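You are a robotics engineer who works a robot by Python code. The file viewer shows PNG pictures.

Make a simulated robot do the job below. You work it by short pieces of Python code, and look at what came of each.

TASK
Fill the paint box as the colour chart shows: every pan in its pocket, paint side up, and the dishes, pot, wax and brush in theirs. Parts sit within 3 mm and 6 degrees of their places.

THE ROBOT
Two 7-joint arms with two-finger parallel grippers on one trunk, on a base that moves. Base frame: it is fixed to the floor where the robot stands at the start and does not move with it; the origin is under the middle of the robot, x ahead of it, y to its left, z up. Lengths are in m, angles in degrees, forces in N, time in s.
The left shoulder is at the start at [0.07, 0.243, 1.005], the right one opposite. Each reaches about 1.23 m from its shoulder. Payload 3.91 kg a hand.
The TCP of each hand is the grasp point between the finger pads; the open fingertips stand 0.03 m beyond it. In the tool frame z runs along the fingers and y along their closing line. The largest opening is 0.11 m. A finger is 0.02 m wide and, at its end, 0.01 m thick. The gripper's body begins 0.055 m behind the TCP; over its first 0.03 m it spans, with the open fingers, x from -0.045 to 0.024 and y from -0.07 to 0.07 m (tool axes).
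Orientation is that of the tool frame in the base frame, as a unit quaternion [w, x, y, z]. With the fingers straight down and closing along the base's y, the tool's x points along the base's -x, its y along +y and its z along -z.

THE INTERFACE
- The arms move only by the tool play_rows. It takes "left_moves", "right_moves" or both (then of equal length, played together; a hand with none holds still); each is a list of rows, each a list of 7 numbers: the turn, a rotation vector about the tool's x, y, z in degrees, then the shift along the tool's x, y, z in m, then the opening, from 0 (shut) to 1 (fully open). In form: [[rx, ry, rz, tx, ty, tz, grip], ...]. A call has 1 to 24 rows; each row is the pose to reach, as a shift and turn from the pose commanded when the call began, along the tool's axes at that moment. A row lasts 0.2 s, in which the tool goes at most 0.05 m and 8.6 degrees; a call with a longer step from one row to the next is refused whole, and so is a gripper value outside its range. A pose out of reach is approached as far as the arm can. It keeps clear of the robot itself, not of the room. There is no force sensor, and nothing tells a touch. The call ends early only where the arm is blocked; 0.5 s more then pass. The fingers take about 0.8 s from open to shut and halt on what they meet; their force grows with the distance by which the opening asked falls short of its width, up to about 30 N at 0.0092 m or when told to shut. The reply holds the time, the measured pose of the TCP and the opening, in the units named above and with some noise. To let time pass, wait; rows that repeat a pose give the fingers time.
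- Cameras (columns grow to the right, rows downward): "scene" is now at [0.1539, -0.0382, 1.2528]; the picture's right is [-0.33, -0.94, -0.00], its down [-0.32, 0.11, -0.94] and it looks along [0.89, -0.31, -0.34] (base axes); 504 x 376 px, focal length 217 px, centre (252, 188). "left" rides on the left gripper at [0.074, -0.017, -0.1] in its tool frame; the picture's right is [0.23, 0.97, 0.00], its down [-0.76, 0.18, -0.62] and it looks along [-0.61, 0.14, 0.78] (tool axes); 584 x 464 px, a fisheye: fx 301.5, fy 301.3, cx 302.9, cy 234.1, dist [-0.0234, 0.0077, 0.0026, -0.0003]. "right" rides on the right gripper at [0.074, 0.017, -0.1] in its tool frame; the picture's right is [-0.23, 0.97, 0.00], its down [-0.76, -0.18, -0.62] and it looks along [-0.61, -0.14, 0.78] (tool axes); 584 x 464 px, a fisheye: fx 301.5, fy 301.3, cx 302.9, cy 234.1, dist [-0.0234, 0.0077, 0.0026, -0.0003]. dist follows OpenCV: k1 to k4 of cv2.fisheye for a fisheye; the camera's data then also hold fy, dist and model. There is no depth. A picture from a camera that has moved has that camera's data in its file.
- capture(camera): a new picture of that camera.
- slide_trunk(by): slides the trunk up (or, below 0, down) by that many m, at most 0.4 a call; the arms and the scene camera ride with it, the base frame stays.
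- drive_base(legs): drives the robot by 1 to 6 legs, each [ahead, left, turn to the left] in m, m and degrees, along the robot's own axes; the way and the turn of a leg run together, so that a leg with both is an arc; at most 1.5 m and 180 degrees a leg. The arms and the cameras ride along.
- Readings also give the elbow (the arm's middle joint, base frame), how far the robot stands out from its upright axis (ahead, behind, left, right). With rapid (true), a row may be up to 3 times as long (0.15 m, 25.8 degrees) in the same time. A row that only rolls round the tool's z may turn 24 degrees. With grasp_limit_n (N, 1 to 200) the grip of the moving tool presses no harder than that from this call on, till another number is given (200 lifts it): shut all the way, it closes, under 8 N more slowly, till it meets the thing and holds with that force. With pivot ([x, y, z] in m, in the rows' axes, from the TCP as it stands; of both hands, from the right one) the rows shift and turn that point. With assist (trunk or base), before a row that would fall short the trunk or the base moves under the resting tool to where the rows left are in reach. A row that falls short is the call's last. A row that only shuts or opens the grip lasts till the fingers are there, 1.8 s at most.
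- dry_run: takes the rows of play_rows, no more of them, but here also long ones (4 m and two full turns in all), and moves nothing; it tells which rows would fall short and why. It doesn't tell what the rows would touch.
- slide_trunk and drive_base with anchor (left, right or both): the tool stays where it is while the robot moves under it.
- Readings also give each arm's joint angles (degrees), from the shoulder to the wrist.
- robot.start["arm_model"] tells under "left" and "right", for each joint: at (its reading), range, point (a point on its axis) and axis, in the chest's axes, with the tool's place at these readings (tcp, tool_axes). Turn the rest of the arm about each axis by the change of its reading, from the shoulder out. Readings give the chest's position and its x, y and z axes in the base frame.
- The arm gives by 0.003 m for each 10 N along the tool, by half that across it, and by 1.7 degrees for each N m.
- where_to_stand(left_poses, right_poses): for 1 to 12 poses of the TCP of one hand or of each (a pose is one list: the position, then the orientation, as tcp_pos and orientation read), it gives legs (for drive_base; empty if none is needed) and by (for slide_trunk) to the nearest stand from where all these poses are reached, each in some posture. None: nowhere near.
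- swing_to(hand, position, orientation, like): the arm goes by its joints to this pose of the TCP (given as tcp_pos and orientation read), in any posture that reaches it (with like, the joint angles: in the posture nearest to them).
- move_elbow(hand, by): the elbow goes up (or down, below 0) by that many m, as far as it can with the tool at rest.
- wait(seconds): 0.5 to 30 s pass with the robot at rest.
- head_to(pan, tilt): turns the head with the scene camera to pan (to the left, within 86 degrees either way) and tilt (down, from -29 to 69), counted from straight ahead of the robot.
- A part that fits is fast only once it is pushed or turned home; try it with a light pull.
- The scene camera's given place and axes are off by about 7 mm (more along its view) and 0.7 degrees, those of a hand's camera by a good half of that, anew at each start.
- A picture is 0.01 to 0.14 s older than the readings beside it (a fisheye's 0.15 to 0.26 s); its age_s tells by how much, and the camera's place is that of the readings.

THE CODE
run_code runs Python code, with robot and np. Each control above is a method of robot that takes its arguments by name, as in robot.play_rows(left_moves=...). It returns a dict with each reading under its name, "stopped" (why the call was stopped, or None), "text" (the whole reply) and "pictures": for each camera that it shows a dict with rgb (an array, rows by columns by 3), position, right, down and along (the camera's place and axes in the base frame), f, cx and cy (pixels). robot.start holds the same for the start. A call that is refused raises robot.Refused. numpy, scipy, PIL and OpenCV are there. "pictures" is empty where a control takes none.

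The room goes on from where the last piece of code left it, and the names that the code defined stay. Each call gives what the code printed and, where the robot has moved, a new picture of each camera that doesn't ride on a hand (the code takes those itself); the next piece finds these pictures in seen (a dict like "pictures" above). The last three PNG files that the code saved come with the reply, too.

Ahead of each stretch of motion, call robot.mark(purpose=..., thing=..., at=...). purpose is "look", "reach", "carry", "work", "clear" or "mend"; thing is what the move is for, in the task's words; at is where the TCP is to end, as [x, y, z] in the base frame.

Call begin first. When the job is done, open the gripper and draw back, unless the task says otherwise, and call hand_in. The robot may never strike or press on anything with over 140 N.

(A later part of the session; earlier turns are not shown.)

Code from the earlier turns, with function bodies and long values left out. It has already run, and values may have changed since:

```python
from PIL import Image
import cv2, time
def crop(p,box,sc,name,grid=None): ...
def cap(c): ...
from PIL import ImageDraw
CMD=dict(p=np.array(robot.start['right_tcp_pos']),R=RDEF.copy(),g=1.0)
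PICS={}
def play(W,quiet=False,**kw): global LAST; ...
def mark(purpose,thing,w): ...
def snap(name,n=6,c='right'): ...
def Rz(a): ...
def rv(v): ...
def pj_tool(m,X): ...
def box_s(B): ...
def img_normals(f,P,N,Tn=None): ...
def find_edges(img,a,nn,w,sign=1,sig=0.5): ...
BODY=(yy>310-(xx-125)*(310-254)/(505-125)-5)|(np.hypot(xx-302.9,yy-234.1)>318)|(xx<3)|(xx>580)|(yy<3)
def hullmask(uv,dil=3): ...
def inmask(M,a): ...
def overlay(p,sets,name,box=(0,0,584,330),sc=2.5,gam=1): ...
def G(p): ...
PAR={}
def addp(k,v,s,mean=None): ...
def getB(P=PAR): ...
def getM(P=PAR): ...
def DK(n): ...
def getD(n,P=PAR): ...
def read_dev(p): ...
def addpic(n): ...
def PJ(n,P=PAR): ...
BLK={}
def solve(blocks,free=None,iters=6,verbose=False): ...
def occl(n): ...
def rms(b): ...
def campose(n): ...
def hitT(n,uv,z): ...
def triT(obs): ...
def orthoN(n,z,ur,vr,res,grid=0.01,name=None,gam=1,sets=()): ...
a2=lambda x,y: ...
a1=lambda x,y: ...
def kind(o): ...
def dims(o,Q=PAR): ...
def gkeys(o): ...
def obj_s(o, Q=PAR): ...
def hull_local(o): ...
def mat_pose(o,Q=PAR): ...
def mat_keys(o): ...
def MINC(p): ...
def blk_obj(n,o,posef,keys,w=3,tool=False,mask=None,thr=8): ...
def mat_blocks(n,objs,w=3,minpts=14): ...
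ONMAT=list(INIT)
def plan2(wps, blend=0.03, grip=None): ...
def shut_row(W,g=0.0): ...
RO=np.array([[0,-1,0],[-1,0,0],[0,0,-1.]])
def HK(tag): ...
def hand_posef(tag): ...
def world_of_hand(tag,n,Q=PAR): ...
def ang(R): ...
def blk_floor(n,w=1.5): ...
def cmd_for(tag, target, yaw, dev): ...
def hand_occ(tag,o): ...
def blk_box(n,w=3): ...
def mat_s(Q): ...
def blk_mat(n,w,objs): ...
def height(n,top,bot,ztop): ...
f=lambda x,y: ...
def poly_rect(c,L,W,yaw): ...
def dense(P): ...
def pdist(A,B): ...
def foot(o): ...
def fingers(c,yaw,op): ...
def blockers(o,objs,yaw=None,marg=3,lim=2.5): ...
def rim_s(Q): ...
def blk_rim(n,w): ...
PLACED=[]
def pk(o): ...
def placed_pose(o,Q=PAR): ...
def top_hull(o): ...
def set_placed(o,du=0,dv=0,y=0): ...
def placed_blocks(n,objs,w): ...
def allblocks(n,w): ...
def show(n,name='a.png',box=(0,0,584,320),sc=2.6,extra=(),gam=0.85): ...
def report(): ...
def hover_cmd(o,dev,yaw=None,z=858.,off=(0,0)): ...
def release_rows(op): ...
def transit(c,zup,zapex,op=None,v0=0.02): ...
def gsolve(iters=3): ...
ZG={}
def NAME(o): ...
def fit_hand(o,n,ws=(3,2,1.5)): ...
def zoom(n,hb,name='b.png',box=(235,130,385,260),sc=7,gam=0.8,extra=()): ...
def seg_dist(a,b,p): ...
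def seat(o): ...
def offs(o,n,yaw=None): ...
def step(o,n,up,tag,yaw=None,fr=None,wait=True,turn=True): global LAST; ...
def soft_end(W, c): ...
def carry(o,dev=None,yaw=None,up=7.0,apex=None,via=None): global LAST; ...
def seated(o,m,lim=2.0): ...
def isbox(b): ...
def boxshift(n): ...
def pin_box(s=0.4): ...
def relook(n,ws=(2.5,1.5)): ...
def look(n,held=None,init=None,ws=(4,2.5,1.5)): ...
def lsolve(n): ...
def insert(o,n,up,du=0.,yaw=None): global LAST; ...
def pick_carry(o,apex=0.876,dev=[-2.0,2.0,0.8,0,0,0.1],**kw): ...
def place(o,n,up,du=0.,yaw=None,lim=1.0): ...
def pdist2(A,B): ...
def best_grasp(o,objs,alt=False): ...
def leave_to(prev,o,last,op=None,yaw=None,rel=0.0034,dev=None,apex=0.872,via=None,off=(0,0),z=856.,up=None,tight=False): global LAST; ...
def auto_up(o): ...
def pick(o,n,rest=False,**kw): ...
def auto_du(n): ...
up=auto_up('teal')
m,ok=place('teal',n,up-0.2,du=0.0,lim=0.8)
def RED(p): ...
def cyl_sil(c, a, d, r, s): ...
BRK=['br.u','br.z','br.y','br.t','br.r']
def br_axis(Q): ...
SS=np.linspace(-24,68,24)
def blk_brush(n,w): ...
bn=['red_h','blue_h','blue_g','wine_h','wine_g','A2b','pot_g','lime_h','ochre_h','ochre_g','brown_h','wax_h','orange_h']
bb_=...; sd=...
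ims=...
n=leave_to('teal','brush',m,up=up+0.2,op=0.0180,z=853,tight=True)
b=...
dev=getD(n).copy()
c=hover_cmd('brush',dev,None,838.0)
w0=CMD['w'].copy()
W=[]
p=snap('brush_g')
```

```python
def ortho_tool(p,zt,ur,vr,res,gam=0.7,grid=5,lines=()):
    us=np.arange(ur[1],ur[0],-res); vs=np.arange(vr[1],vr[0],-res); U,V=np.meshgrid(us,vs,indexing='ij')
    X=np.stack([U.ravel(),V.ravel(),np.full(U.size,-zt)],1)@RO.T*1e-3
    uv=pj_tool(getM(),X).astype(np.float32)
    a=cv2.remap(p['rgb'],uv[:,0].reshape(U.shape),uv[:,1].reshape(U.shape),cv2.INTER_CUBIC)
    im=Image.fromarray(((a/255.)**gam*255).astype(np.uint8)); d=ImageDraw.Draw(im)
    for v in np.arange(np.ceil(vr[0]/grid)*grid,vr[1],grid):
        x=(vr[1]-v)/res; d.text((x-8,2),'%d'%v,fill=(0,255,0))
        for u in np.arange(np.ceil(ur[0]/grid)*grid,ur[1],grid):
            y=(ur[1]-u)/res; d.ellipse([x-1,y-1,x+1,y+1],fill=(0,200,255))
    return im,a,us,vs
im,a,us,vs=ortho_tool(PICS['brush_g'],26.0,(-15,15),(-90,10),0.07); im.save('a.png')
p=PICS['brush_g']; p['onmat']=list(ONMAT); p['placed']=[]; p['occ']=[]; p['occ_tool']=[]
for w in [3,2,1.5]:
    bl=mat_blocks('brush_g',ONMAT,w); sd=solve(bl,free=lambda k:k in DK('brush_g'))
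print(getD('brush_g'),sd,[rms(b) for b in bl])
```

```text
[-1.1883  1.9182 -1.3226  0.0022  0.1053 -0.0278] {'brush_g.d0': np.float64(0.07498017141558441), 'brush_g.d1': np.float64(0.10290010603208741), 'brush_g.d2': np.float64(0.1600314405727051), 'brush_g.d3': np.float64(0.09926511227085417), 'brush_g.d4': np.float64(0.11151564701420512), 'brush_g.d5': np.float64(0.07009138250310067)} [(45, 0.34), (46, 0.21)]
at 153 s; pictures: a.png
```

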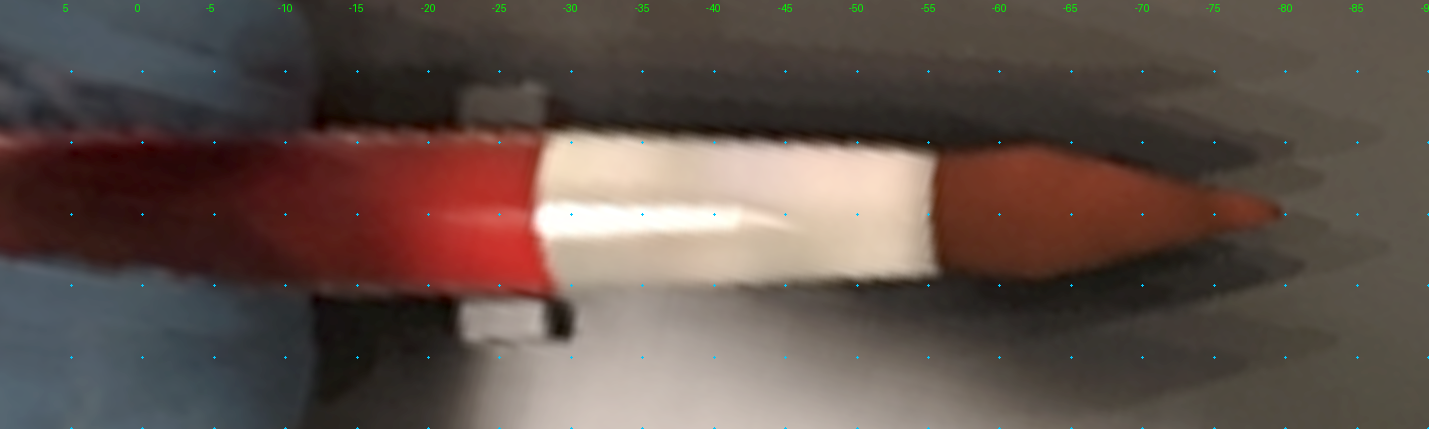

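```python
ZG['brush']=CMD['w'][2]*1e3+getD('brush_g')[2]; print(ZG['brush'])
for k,v in zip(HK('brush'),[0.05,0.5,PAR['zmat']-ZG['brush'],0,0,0]): addp(k,v,0.3)
BRH=np.array([[a*6,b*81,3.7+c*6] for a in(-1,1) for b in (-1,1) for c in(-1,1)],float)
_hand_occ=hand_occ
def hand_occ(tag,o):
    if o!='brush': return _hand_occ(tag,o)
    t,R=hand_posef(tag)(o,PAR); return (BRH@R.T+t)*1e-3
def brush_hull(): return (BRH@Rz(PAR['Byaw']).T+seat('brush'))*1e-3
PAR['Bv']=-1.5; PAR['Bu']=-2.3; PAR['Byaw']=-0.73
yaw=PAR['Byaw']; c=cmd_for('brush',seat('brush')+[0,0,8.5],yaw,np.array([-1.5,2.0,0.8,0,0.1,0.1])); w0=CMD['w'].copy(); print(c)
mark('carry','brush',c-[0,0,0.004,0])
W=soft_end(plan2([(w0[0],w0[1],0.873,w0[3],0,0.022),(c[0],c[1],0.873,c[3],0,0.042),(c[0],c[1],c[2]+0.005,c[3],0,0.012)],blend=[0.014,0.014]),c)
play(W); LAST=robot.wait(seconds=0.5)
n='brush_p'; look(n,held='brush'); print(offs('brush',n)); show(n)
zt=ZG['brush']-PAR['br.z']
im1,_,_,_=ortho_tool(PICS[n],zt,(-15,15),(-90,10),0.07)
zi=CMD['w'][2]*1e3+getD(n)[2]-PAR['Bz']
im2,_,_,_=ortho_tool(PICS[n],zi,(-15,15),(-90,10),0.07)
Image.fromarray(np.vstack([np.array(im1),np.array(im2)])).save('b.png')
```

```text
836.9774199226392
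[-0.0446 -0.0034  0.8464 89.17  ]
t=155.8 rows 13 cmd [-44.6  -3.4 846.4] 89.2 err mm [-2.3  1.5  1.4] rot [0.09 0.07 0.16] grip 0.0096 stop None
brush_p dev [-1.87  2.05  1.56 -0.08  0.17  0.19] sd [0.28 0.29 0.19] read [-1.7  1.9  1.7] box [-2.38 -1.41 -0.64] n 740 rms 0.25
(array([-0.3252, -0.0157,  9.2625]), array([-0.0818,  0.166 ,  0.0007]))
at 156 s; pictures: scene, a.png, b.png
```

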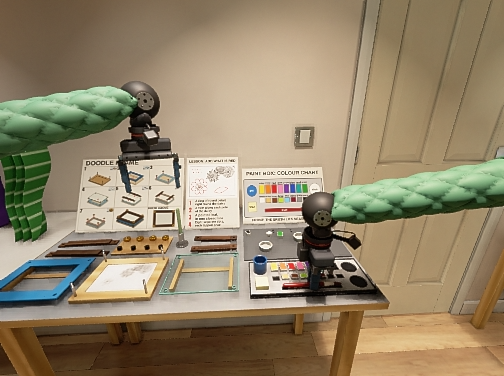

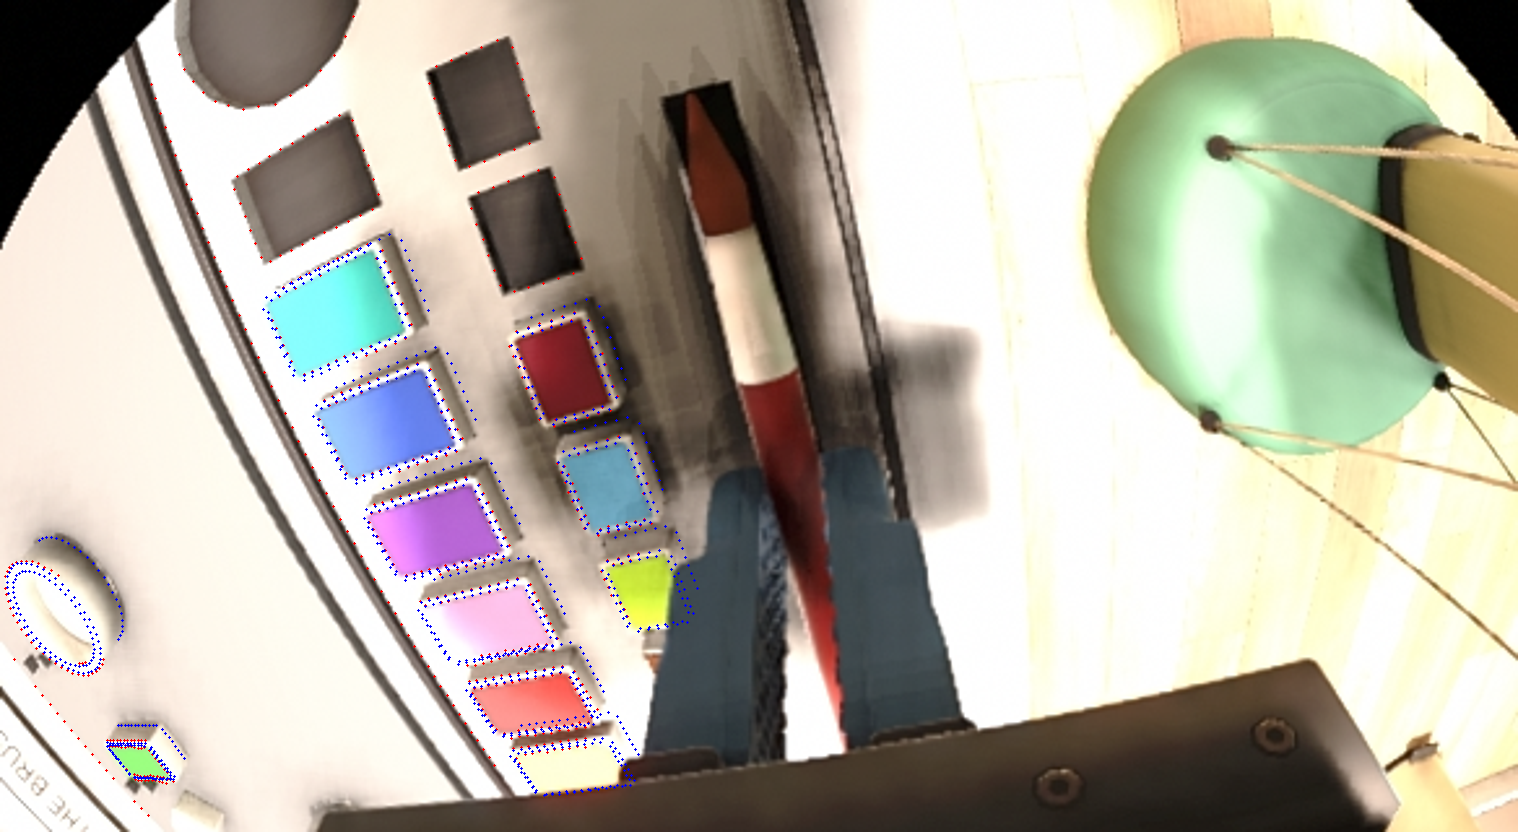

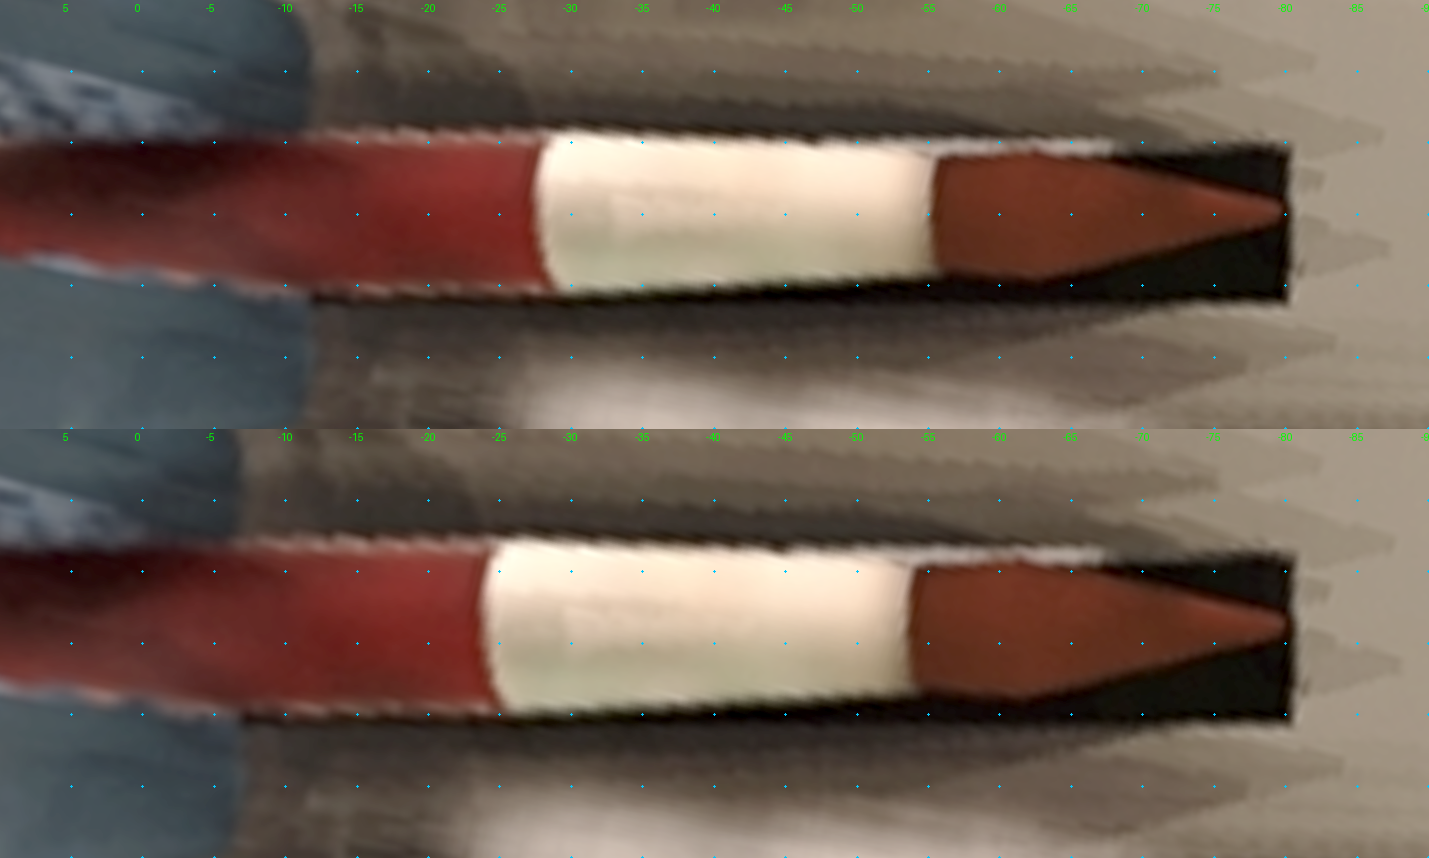

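```python
d,a=offs('brush',n); w0=CMD['w'].copy(); tip=w0[2]*1e3+getD(n)[2]-30
c=w0.copy(); c[0]+=0.0003; c[2]-=(tip-813.0)*1e-3
W=[]
for fz in [0.45,0.85,1]:
    w=c.copy(); w[2]=w0[2]+(c[2]-w0[2])*fz; W.append(w)
play(W)
w=c.copy(); w[4]=0.0132
mark('clear','brush',w[:3]+[0,0,0.02]); play([w]); LAST=robot.wait(seconds=0.5)
m='brush_s'; look(m,held='brush',init=getD(n)); crop(PICS[m],(0,0,584,320),2.6,'a.png')
zi=CMD['w'][2]*1e3+getD(m)[2]-PAR['Bz']; print('tip z',zi+PAR['Bz']-30)
im2,_,_,_=ortho_tool(PICS[m],zi-0.4,(-15,15),(-90,60),0.1); im2.save('b.png')
```

```text
t=157.1 rows 3 cmd [-44.3  -3.4 841.4] 89.2 err mm [-1.7  2.4  1.6] rot [0.09 0.07 0.16] grip 0.0096 stop None
t=157.7 rows 1 cmd [-44.3  -3.4 841.4] 89.2 err mm [-1.8  2.2  1.6] rot [ 0.16 -0.02  0.25] grip 0.0127 stop None
brush_s dev [-1.78  1.94  1.84 -0.03  0.14  0.25] sd [0.29 0.3  0.19] read [-1.4  2.2  1.9] box [-2.43 -1.45 -0.62] n 663 rms 0.25
tip z 813.2769463996958
at 158 s; pictures: scene, a.png, b.png
```

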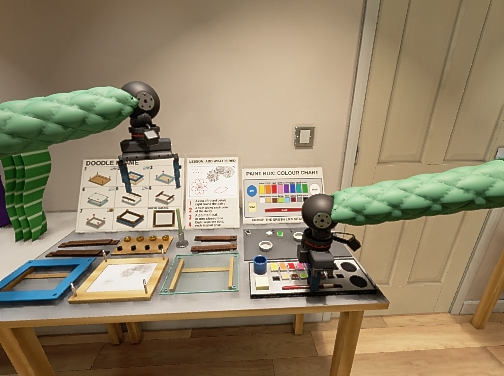

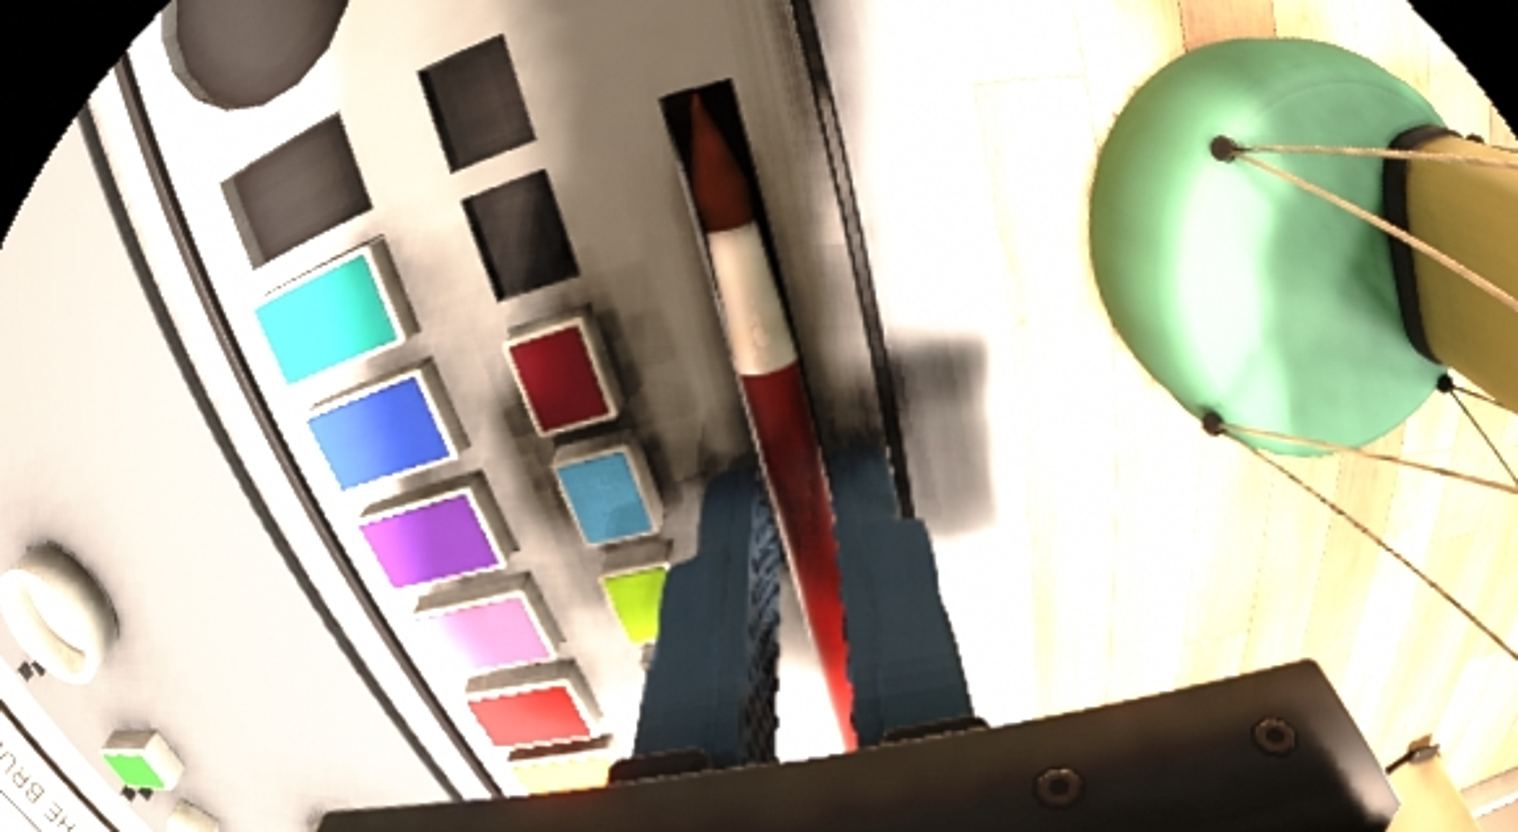

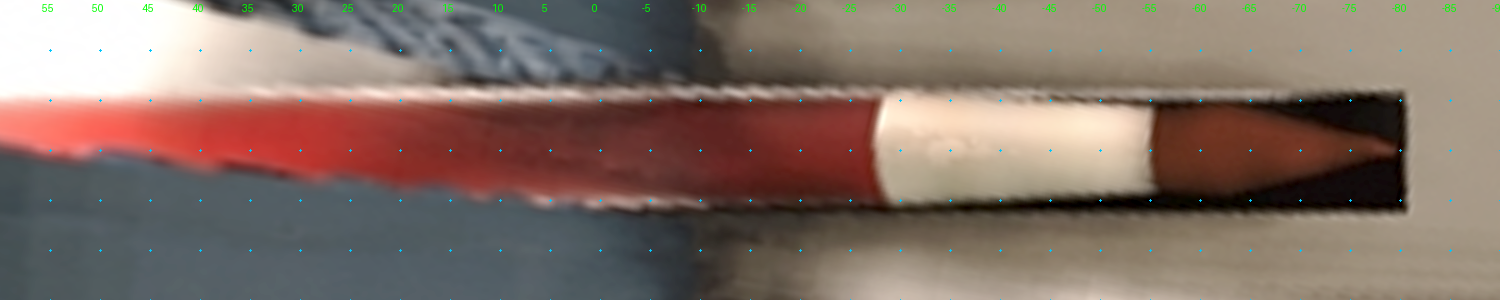

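```python
PLACED.append('brush')
def go_to(o,op=None,yaw=None,dev=None,apex=0.872,via=None,off=(0,0),z=856.,tight=False):
    global LAST
    w=CMD['w'].copy()
    op=(dims(o)[0]+7.0)*1e-3 if op is None else op
    dev=np.array([-1.0,1.7,0.4,0,0,0.1]) if dev is None else np.array(dev)
    c=hover_cmd(o,dev,yaw,z,off)
    wps=[(w[0],w[1],apex,w[3],0,0.025)]
    if via is not None: wps.append((via[0],via[1],apex,(w[3]+c[3])/2,0,0.045))
    wps+=[(c[0],c[1],max(apex-0.004,0.87),c[3],0,0.045),(c[0],c[1],c[2]+0.005,c[3],0,0.014)]
    W=plan2(wps,blend=[0.014]+([0.04] if via is not None else [])+[0.014])
    i=np.argmax(W[:,2]>0.858)
    if abs(op-w[4])>=0.0033: W[i+1:,4]=op
    W=soft_end(W,c)
    mark('reach',NAME(o),np.r_[c[:2],0.841]); play(W)
    if tight: LAST=robot.wait(seconds=0.5)
    n=o+'_h'; look(n); lsolve(n); show(n); print(o,np.round([PAR[k] for k in mat_keys(o)],2),[(b['o'],rms(b)) for b in BLK[n] if b.get('o')==o])
    return n
n=go_to('white',op=0.0235)
crop(PICS[n],(270,135,350,220),12,'b.png')
```

```text
t=160.7 rows 11 cmd [224.1  76.5 855.6] 127.8 err mm [-0.5  2.   1. ] rot [ 0.32  0.06 -0.01] grip 0.0239 stop None
white_h dev [-0.89  2.54  1.52  0.05  0.24  0.02] sd [0.08 0.07 0.11] read [-0.2  2.4  1.6] box [-2.61 -1.51 -0.62] n 244 rms 0.25
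white [223.06  78.15  37.93 807.29] [('white', (21, 0.84))]
at 161 s; pictures: scene, a.png, b.png
```

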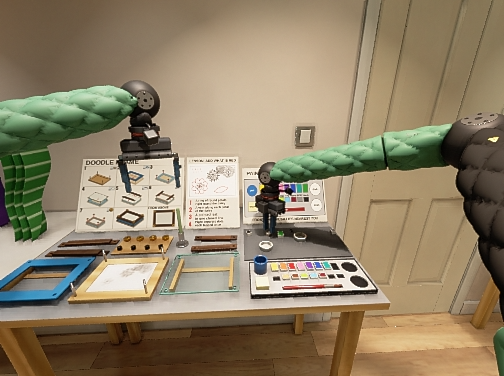

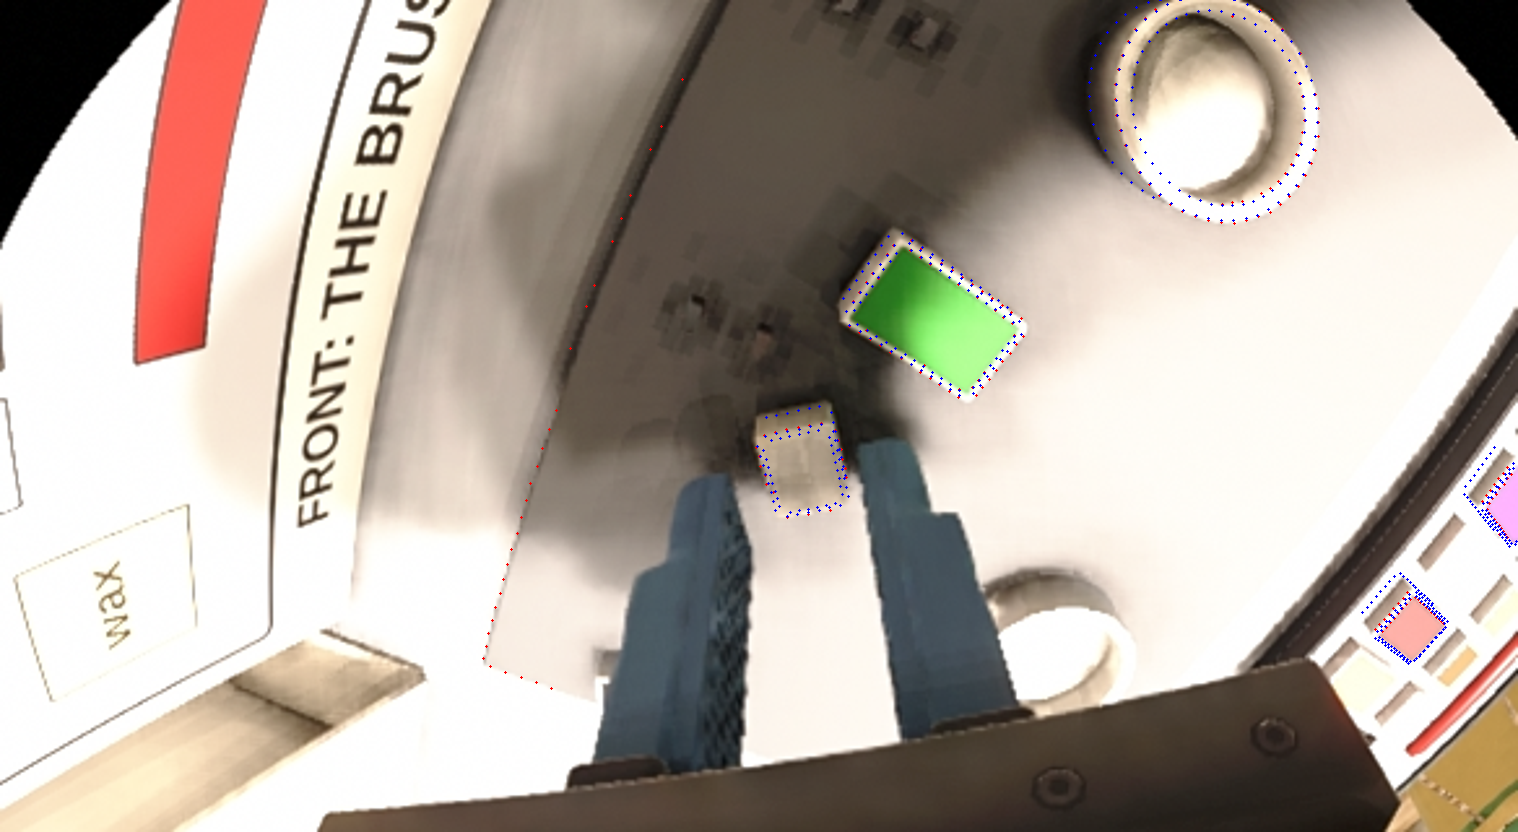

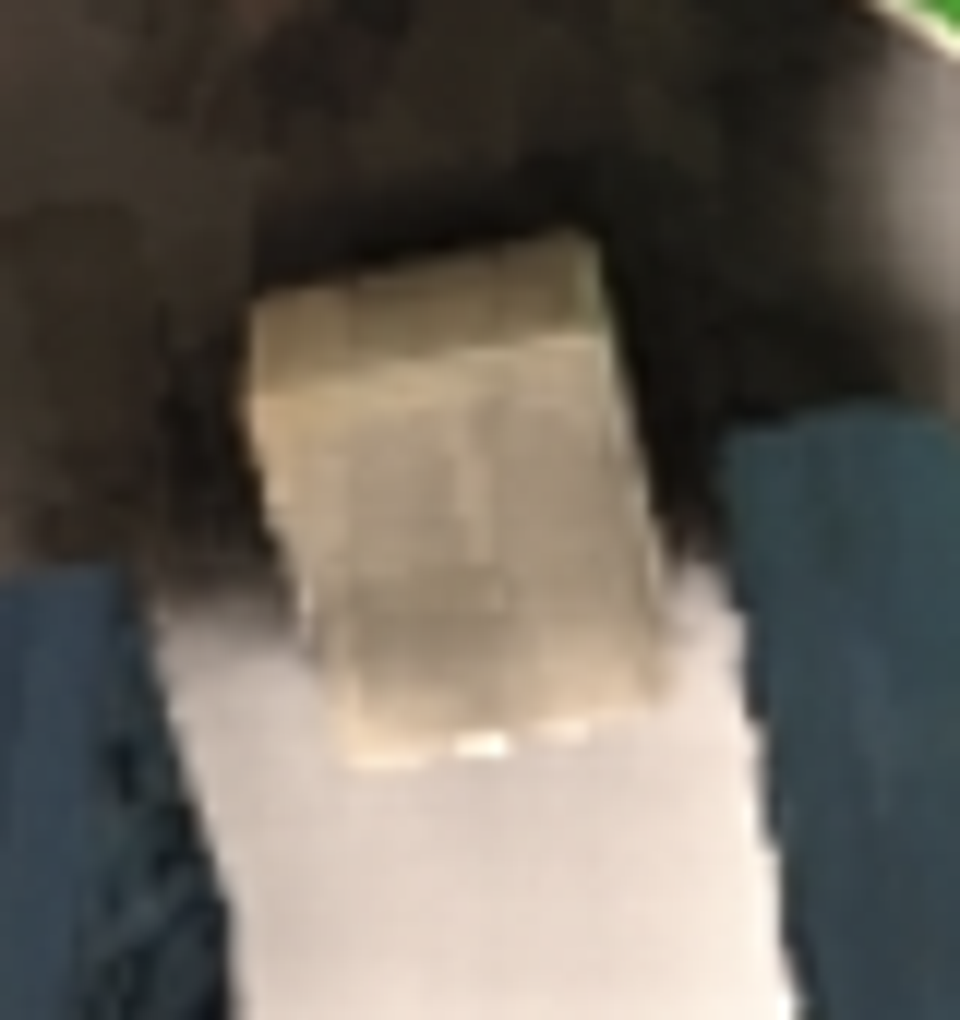

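```python
def bottom_obs(o,n,dz,w=2.5):
    def pts(Q):
        t,R=hand_posef(o)(o,Q); L,W,H=dims(o,Q); s=np.linspace(-L/2+2.5,L/2-2.5,10)
        return (np.stack([s,0*s-W/2,0*s+dz],1)@R.T+t)*1e-3,np.tile(R@[0,-1,0],(10,1)),np.tile(R@[1,0,0],(10,1))
    P,N,T=pts(PAR); m_=getM(); a,nn=img_normals(lambda X:pj_tool(m_,X),P,N,T)
    e,st,lo,hi=find_edges(G(PICS[n]),a,nn,w,-1); ok=st>10
    return dict(keys=HK(o),f=lambda Q:((pj_tool(m_,pts(Q)[0][ok])-e[ok])*nn[ok]).sum(1),e=e[ok],sig=0.35)
for o in ['wine','lime','brown','sky','blue','purple','red','orange']:
    b=bottom_obs(o,o+'_p',-2.2); r=b['f'](PAR); print(o,len(r),np.round(np.median(r),2))
hb=pick('white','white_h',z=841.3); zoom('white_g',hb,'c.png',gam=1)
A=np.mean([cap('right')['rgb'] for i in range(16)],0)[160:225,280:335]; g=A.mean(2); lo,hi=np.percentile(g[25:50,15:42],[2,98])
Image.fromarray(np.clip((A-A[30:45,20:38].mean((0,1)))*3+140,0,255).astype(np.uint8)).resize((55*16,65*16),Image.BICUBIC).save('a.png')
```

```text
wine 10 0.24
lime 10 0.06
brown 10 -0.17
sky 10 0.13
blue 10 0.04
purple 10 -0.09
red 10 -0.05
orange 10 -0.16
correction mm [ -0.12  -0.87 -15.45] deg 0.14
t=163.1 rows 4 cmd [224.   75.6 840.1] 127.9 err mm [ 0.2  1.1 -0.3] rot [ 0.16  0.03 -0.31] grip 0.0154 stop None
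white_g dev [-0.35  1.69 -0.39  0.15  0.22 -0.22] sd [0.07 0.05 0.09] read [-0.6  1.5  0.4] box [-2.61 -1.51 -0.62] n 178 rms 0.30
in hand [  0.44  -0.42 -32.49   0.01   0.1   -0.51] (21, 0.71)
TCP z at grasp 839.76
at 163 s; pictures: scene, c.png, a.png
```

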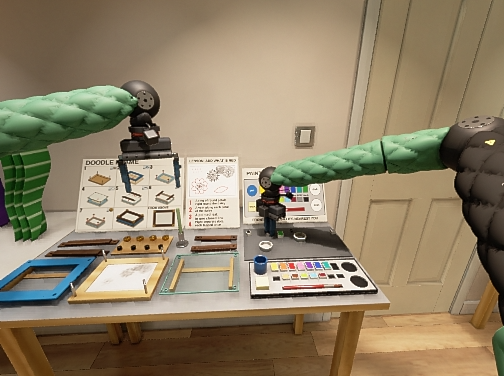

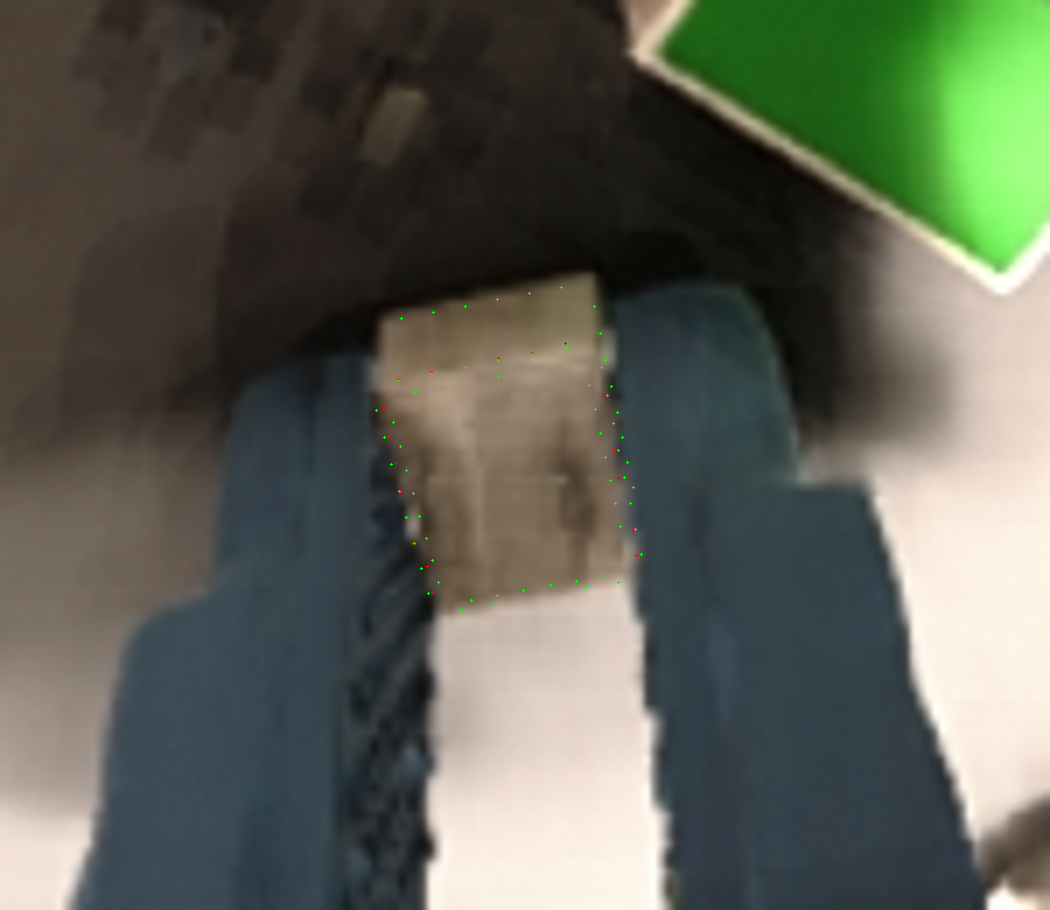

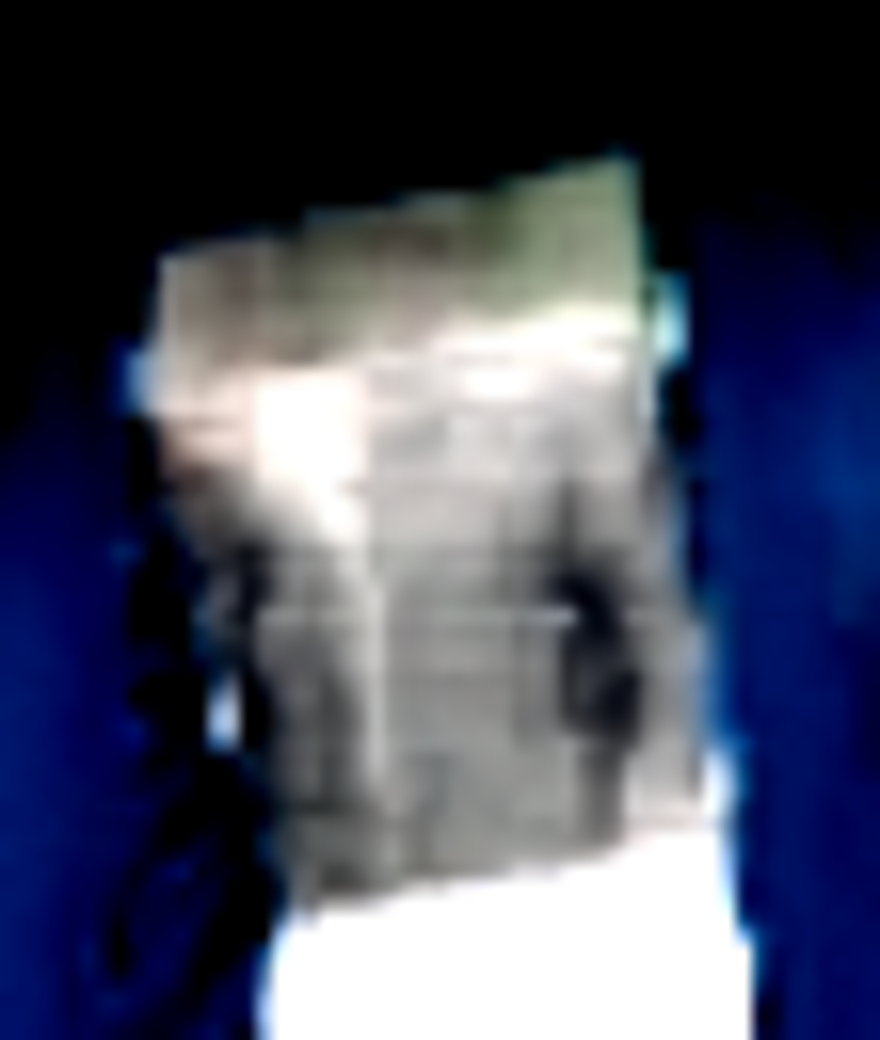

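```python
def fit_hand(o,n,ws=(3,2,1.5)):
    for w in ws:
        hb=blk_obj(n,o,hand_posef(o),HK(o),w,tool=True,mask=BODY,thr=5); bl=[hb]
        if kind(o)=='pan' and n[-1] in 'gpm': bl.append(bottom_obs(o,n,-2.2,max(w,2)))
        if o=='white': hb['sig']=1.0
        solve(bl,free=lambda k:k in HK(o))
    print('in hand',np.round([PAR[k] for k in HK(o)],2),[rms(b) for b in bl]); return hb
addp('white.h0',0.25,0.08); addp('white.h5',-0.6,0.3); addp('white.h3',0.2,0.15)
fit_hand('white','white_g')
PAR['Bv']=-1.45; PAR['Bu']=-2.3; PAR['Byaw']=-0.7
n=carry('white',apex=0.876,up=7.5,dev=[-1.6,1.9,0.9,0,0,0.1])
```

```text
in hand [  0.26   0.05 -32.47   0.21   0.02  -0.56] [(22, 0.99), (10, 0.16)]
t=165.8 rows 11 cmd [ -7.7  87.6 848.1] 89.8 err mm [-1.5  1.1  0. ] rot [0.3  0.37 0.3 ] grip 0.0154 stop None
white_p dev [-1.39  0.99  1.12  0.2   0.41  0.26] sd [0.2  0.22 0.1 ] read [-1.2  1.4  1.1] box [-1.97 -1.31 -0.72] n 715 rms 0.25
in hand [  0.24   0.04 -32.48   0.21   0.    -0.64] [(18, 0.78), (10, 0.25)]
off seat [-0.41 -0.95  7.71] angles [0.41 0.41 0.08]
at 166 s; pictures: scene, b.png, a.png
```

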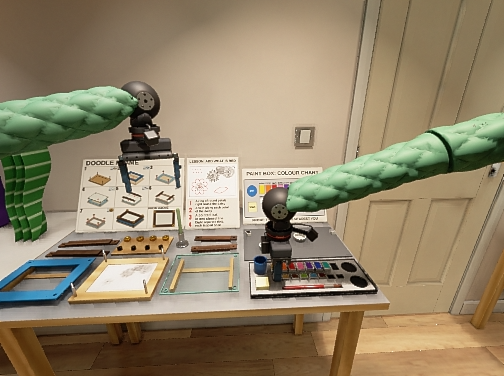

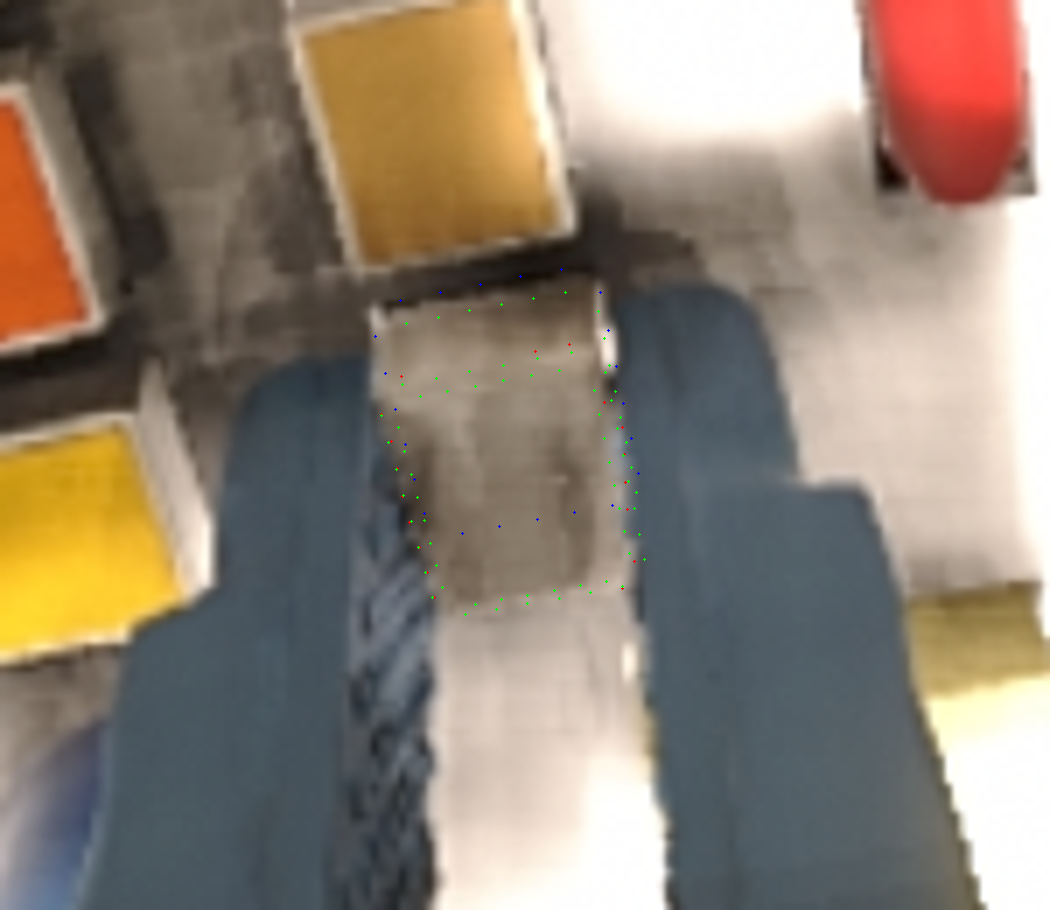

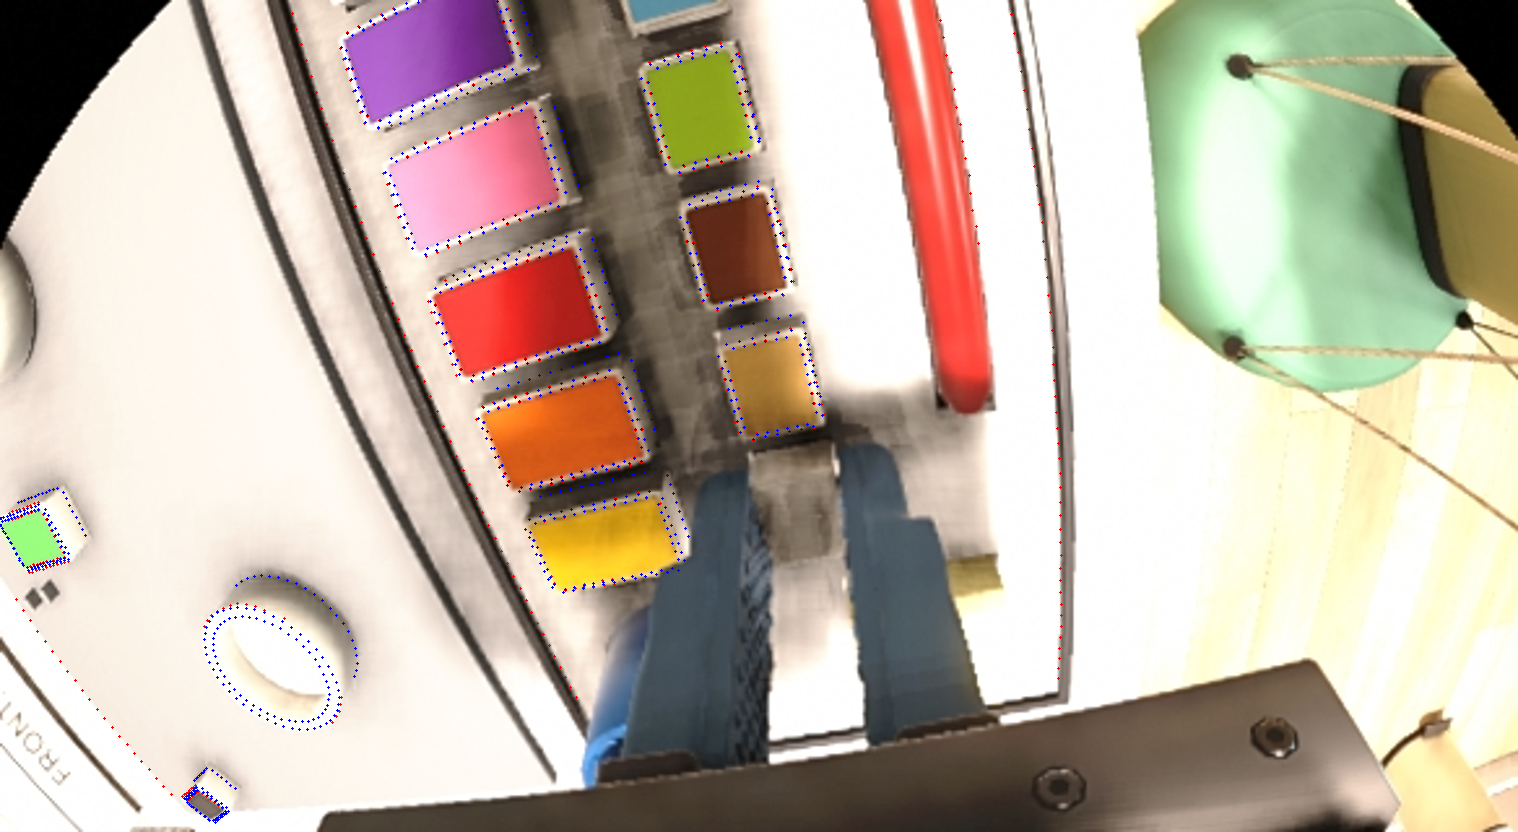

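```python
m=step('white',n,6.3,'m')
P,N,I=box_s(getB()); overlay(PICS[m],[(PJ(m)(P[I=='white']),'blue')],'a.png',box=(275,150,335,200),sc=18,gam=0.5)
print([(o,np.round([PAR[k] for k in pk(o)],2)) for o in PLACED if o!='brush'])
```

```text
t=167.0 rows 2 cmd [ -7.3  88.5 846.7] 89.8 err mm [-1.5  0.9 -0.6] rot [0.3  0.37 0.3 ] grip 0.0154 stop None
white_m dev [-1.24  1.49  0.36  0.16  0.41  0.28] sd [0.19 0.21 0.09] read [-1.4  1.5  0.2] box [-1.89 -1.31 -0.68] n 712 rms 0.27
in hand [  0.24  -0.03 -32.47   0.21   0.01  -0.64] [(25, 0.69), (10, 0.15)]
off seat [0.14 0.41 5.54] angles [0.37 0.42 0.08]
[('pot', array([-0.28,  0.02,  0.  ,  0.01])), ('ochre', array([0.19, 0.19, 0.17, 0.06])), ('yellow', array([ 0.77,  0.28, -0.  ,  0.03])), ('orange', array([ 0.22, -0.19,  0.4 ,  0.16])), ('red', array([0.36, 0.34, 0.15, 0.2 ])), ('pink', array([-0.1 , -0.04, -0.14,  0.11])), ('wine', array([-0.06,  0.47,  0.34,  0.1 ])), ('lime', array([0.28, 0.11, 0.03, 0.23])), ('brown', array([ 0.2 , -0.36,  0.15,  0.06])), ('sky', array([ 0.01, -0.22, -0.03,  0.  ])), ('wax', array([-0.28,  0.5 ,  0.  ,  0.  ])), ('blue', array([-0.07, -0.22, -0.01,  0.  ])), ('purple', array([ 0.44, -0.35,  0.27,  0.12])), ('teal', array([ 0.06,  0.22, -0.17,  0.05]))]
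at 168 s; pictures: scene, b.png, a.png
```

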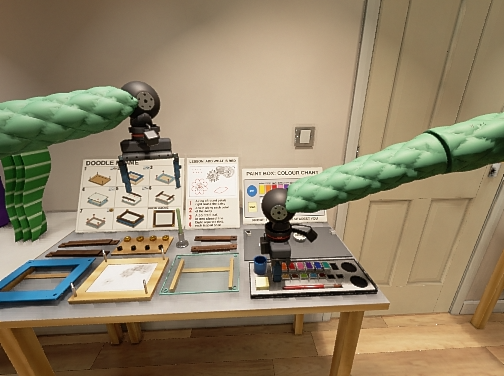

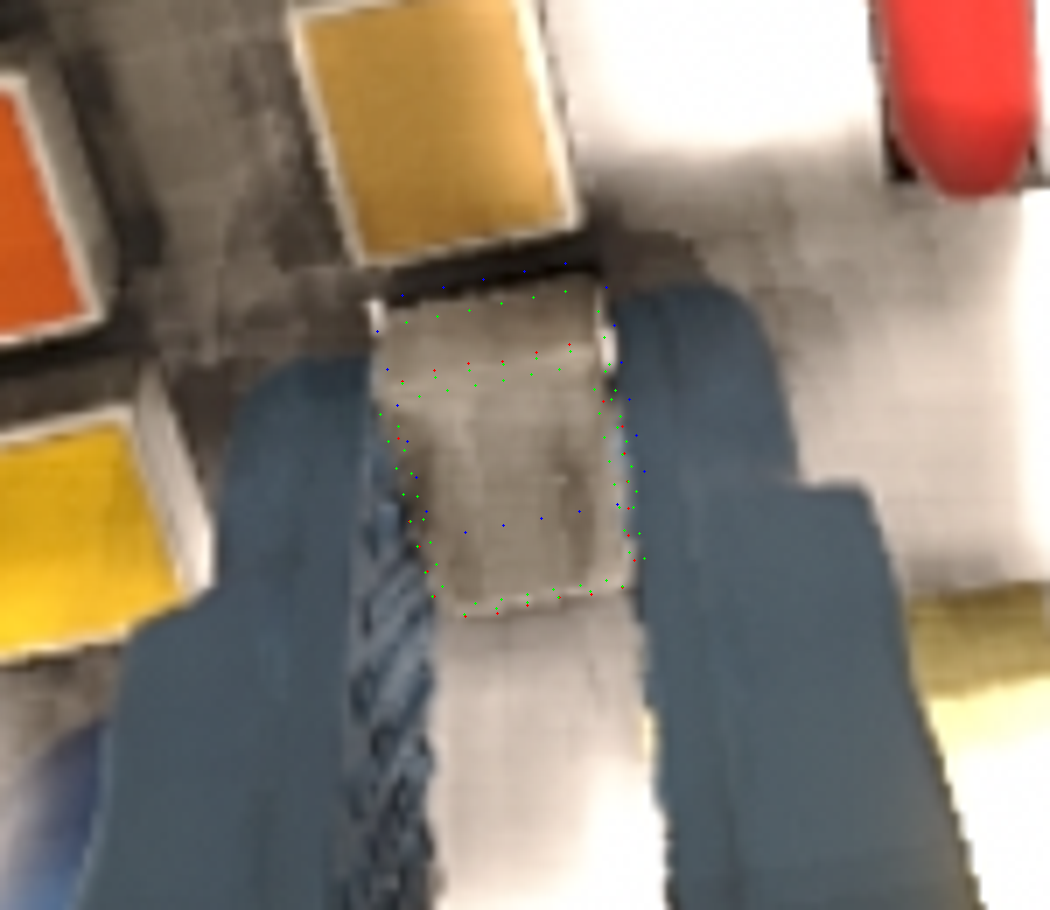

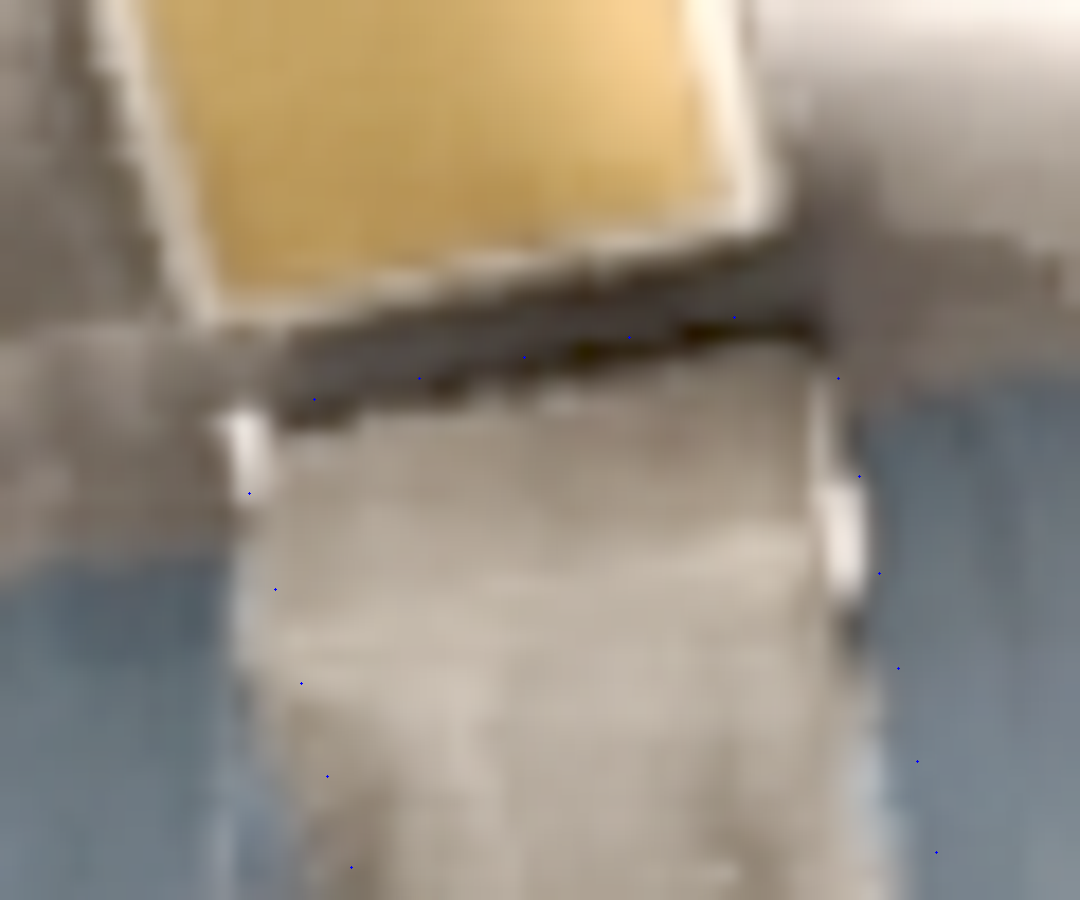

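```python
up=auto_up('white'); m,ok=insert('white',m,up); assert ok
n=leave_to('white','green',m,up=up+0.2,rel=0.0036,op=0.0378,dev=[-1.0,1.8,0.4,0,0,0.1])
```

```text
t=168.4 rows 3 cmd [ -7.4  88.1 842.6] 89.8 err mm [-2.4  1.4  0.5] rot [0.3  0.37 0.3 ] grip 0.0154 stop None
white_s dev [-0.76  1.59  0.77  0.15  0.41  0.3 ] sd [0.18 0.2  0.09] read [-1.5  1.3  0.4] box [-1.87 -1.4  -0.66] n 723 rms 0.25
in hand [  0.24   0.03 -32.47   0.2   -0.05  -0.6 ] [(25, 0.47)]
off seat [0.49 0.26 1.93] angles [0.35 0.36 0.12]
in pocket
released at 0.0195
t=172.0 rows 10 cmd [215.5  35.7 855.6] 82.6 err mm [-1.8  1.   0.5] rot [0.1  0.06 0.11] grip 0.0376 stop None
green_h dev [-1.37  1.79  1.18 -0.04  0.24  0.06] sd [0.07 0.07 0.09] read [-1.1  1.   0.3] box [-2.23 -1.06 -0.59] n 285 rms 0.29
green [214.49  37.52  -7.26 807.29] [('green', (80, 0.33))]
at 172 s; pictures: scene, b.png, a.png
```

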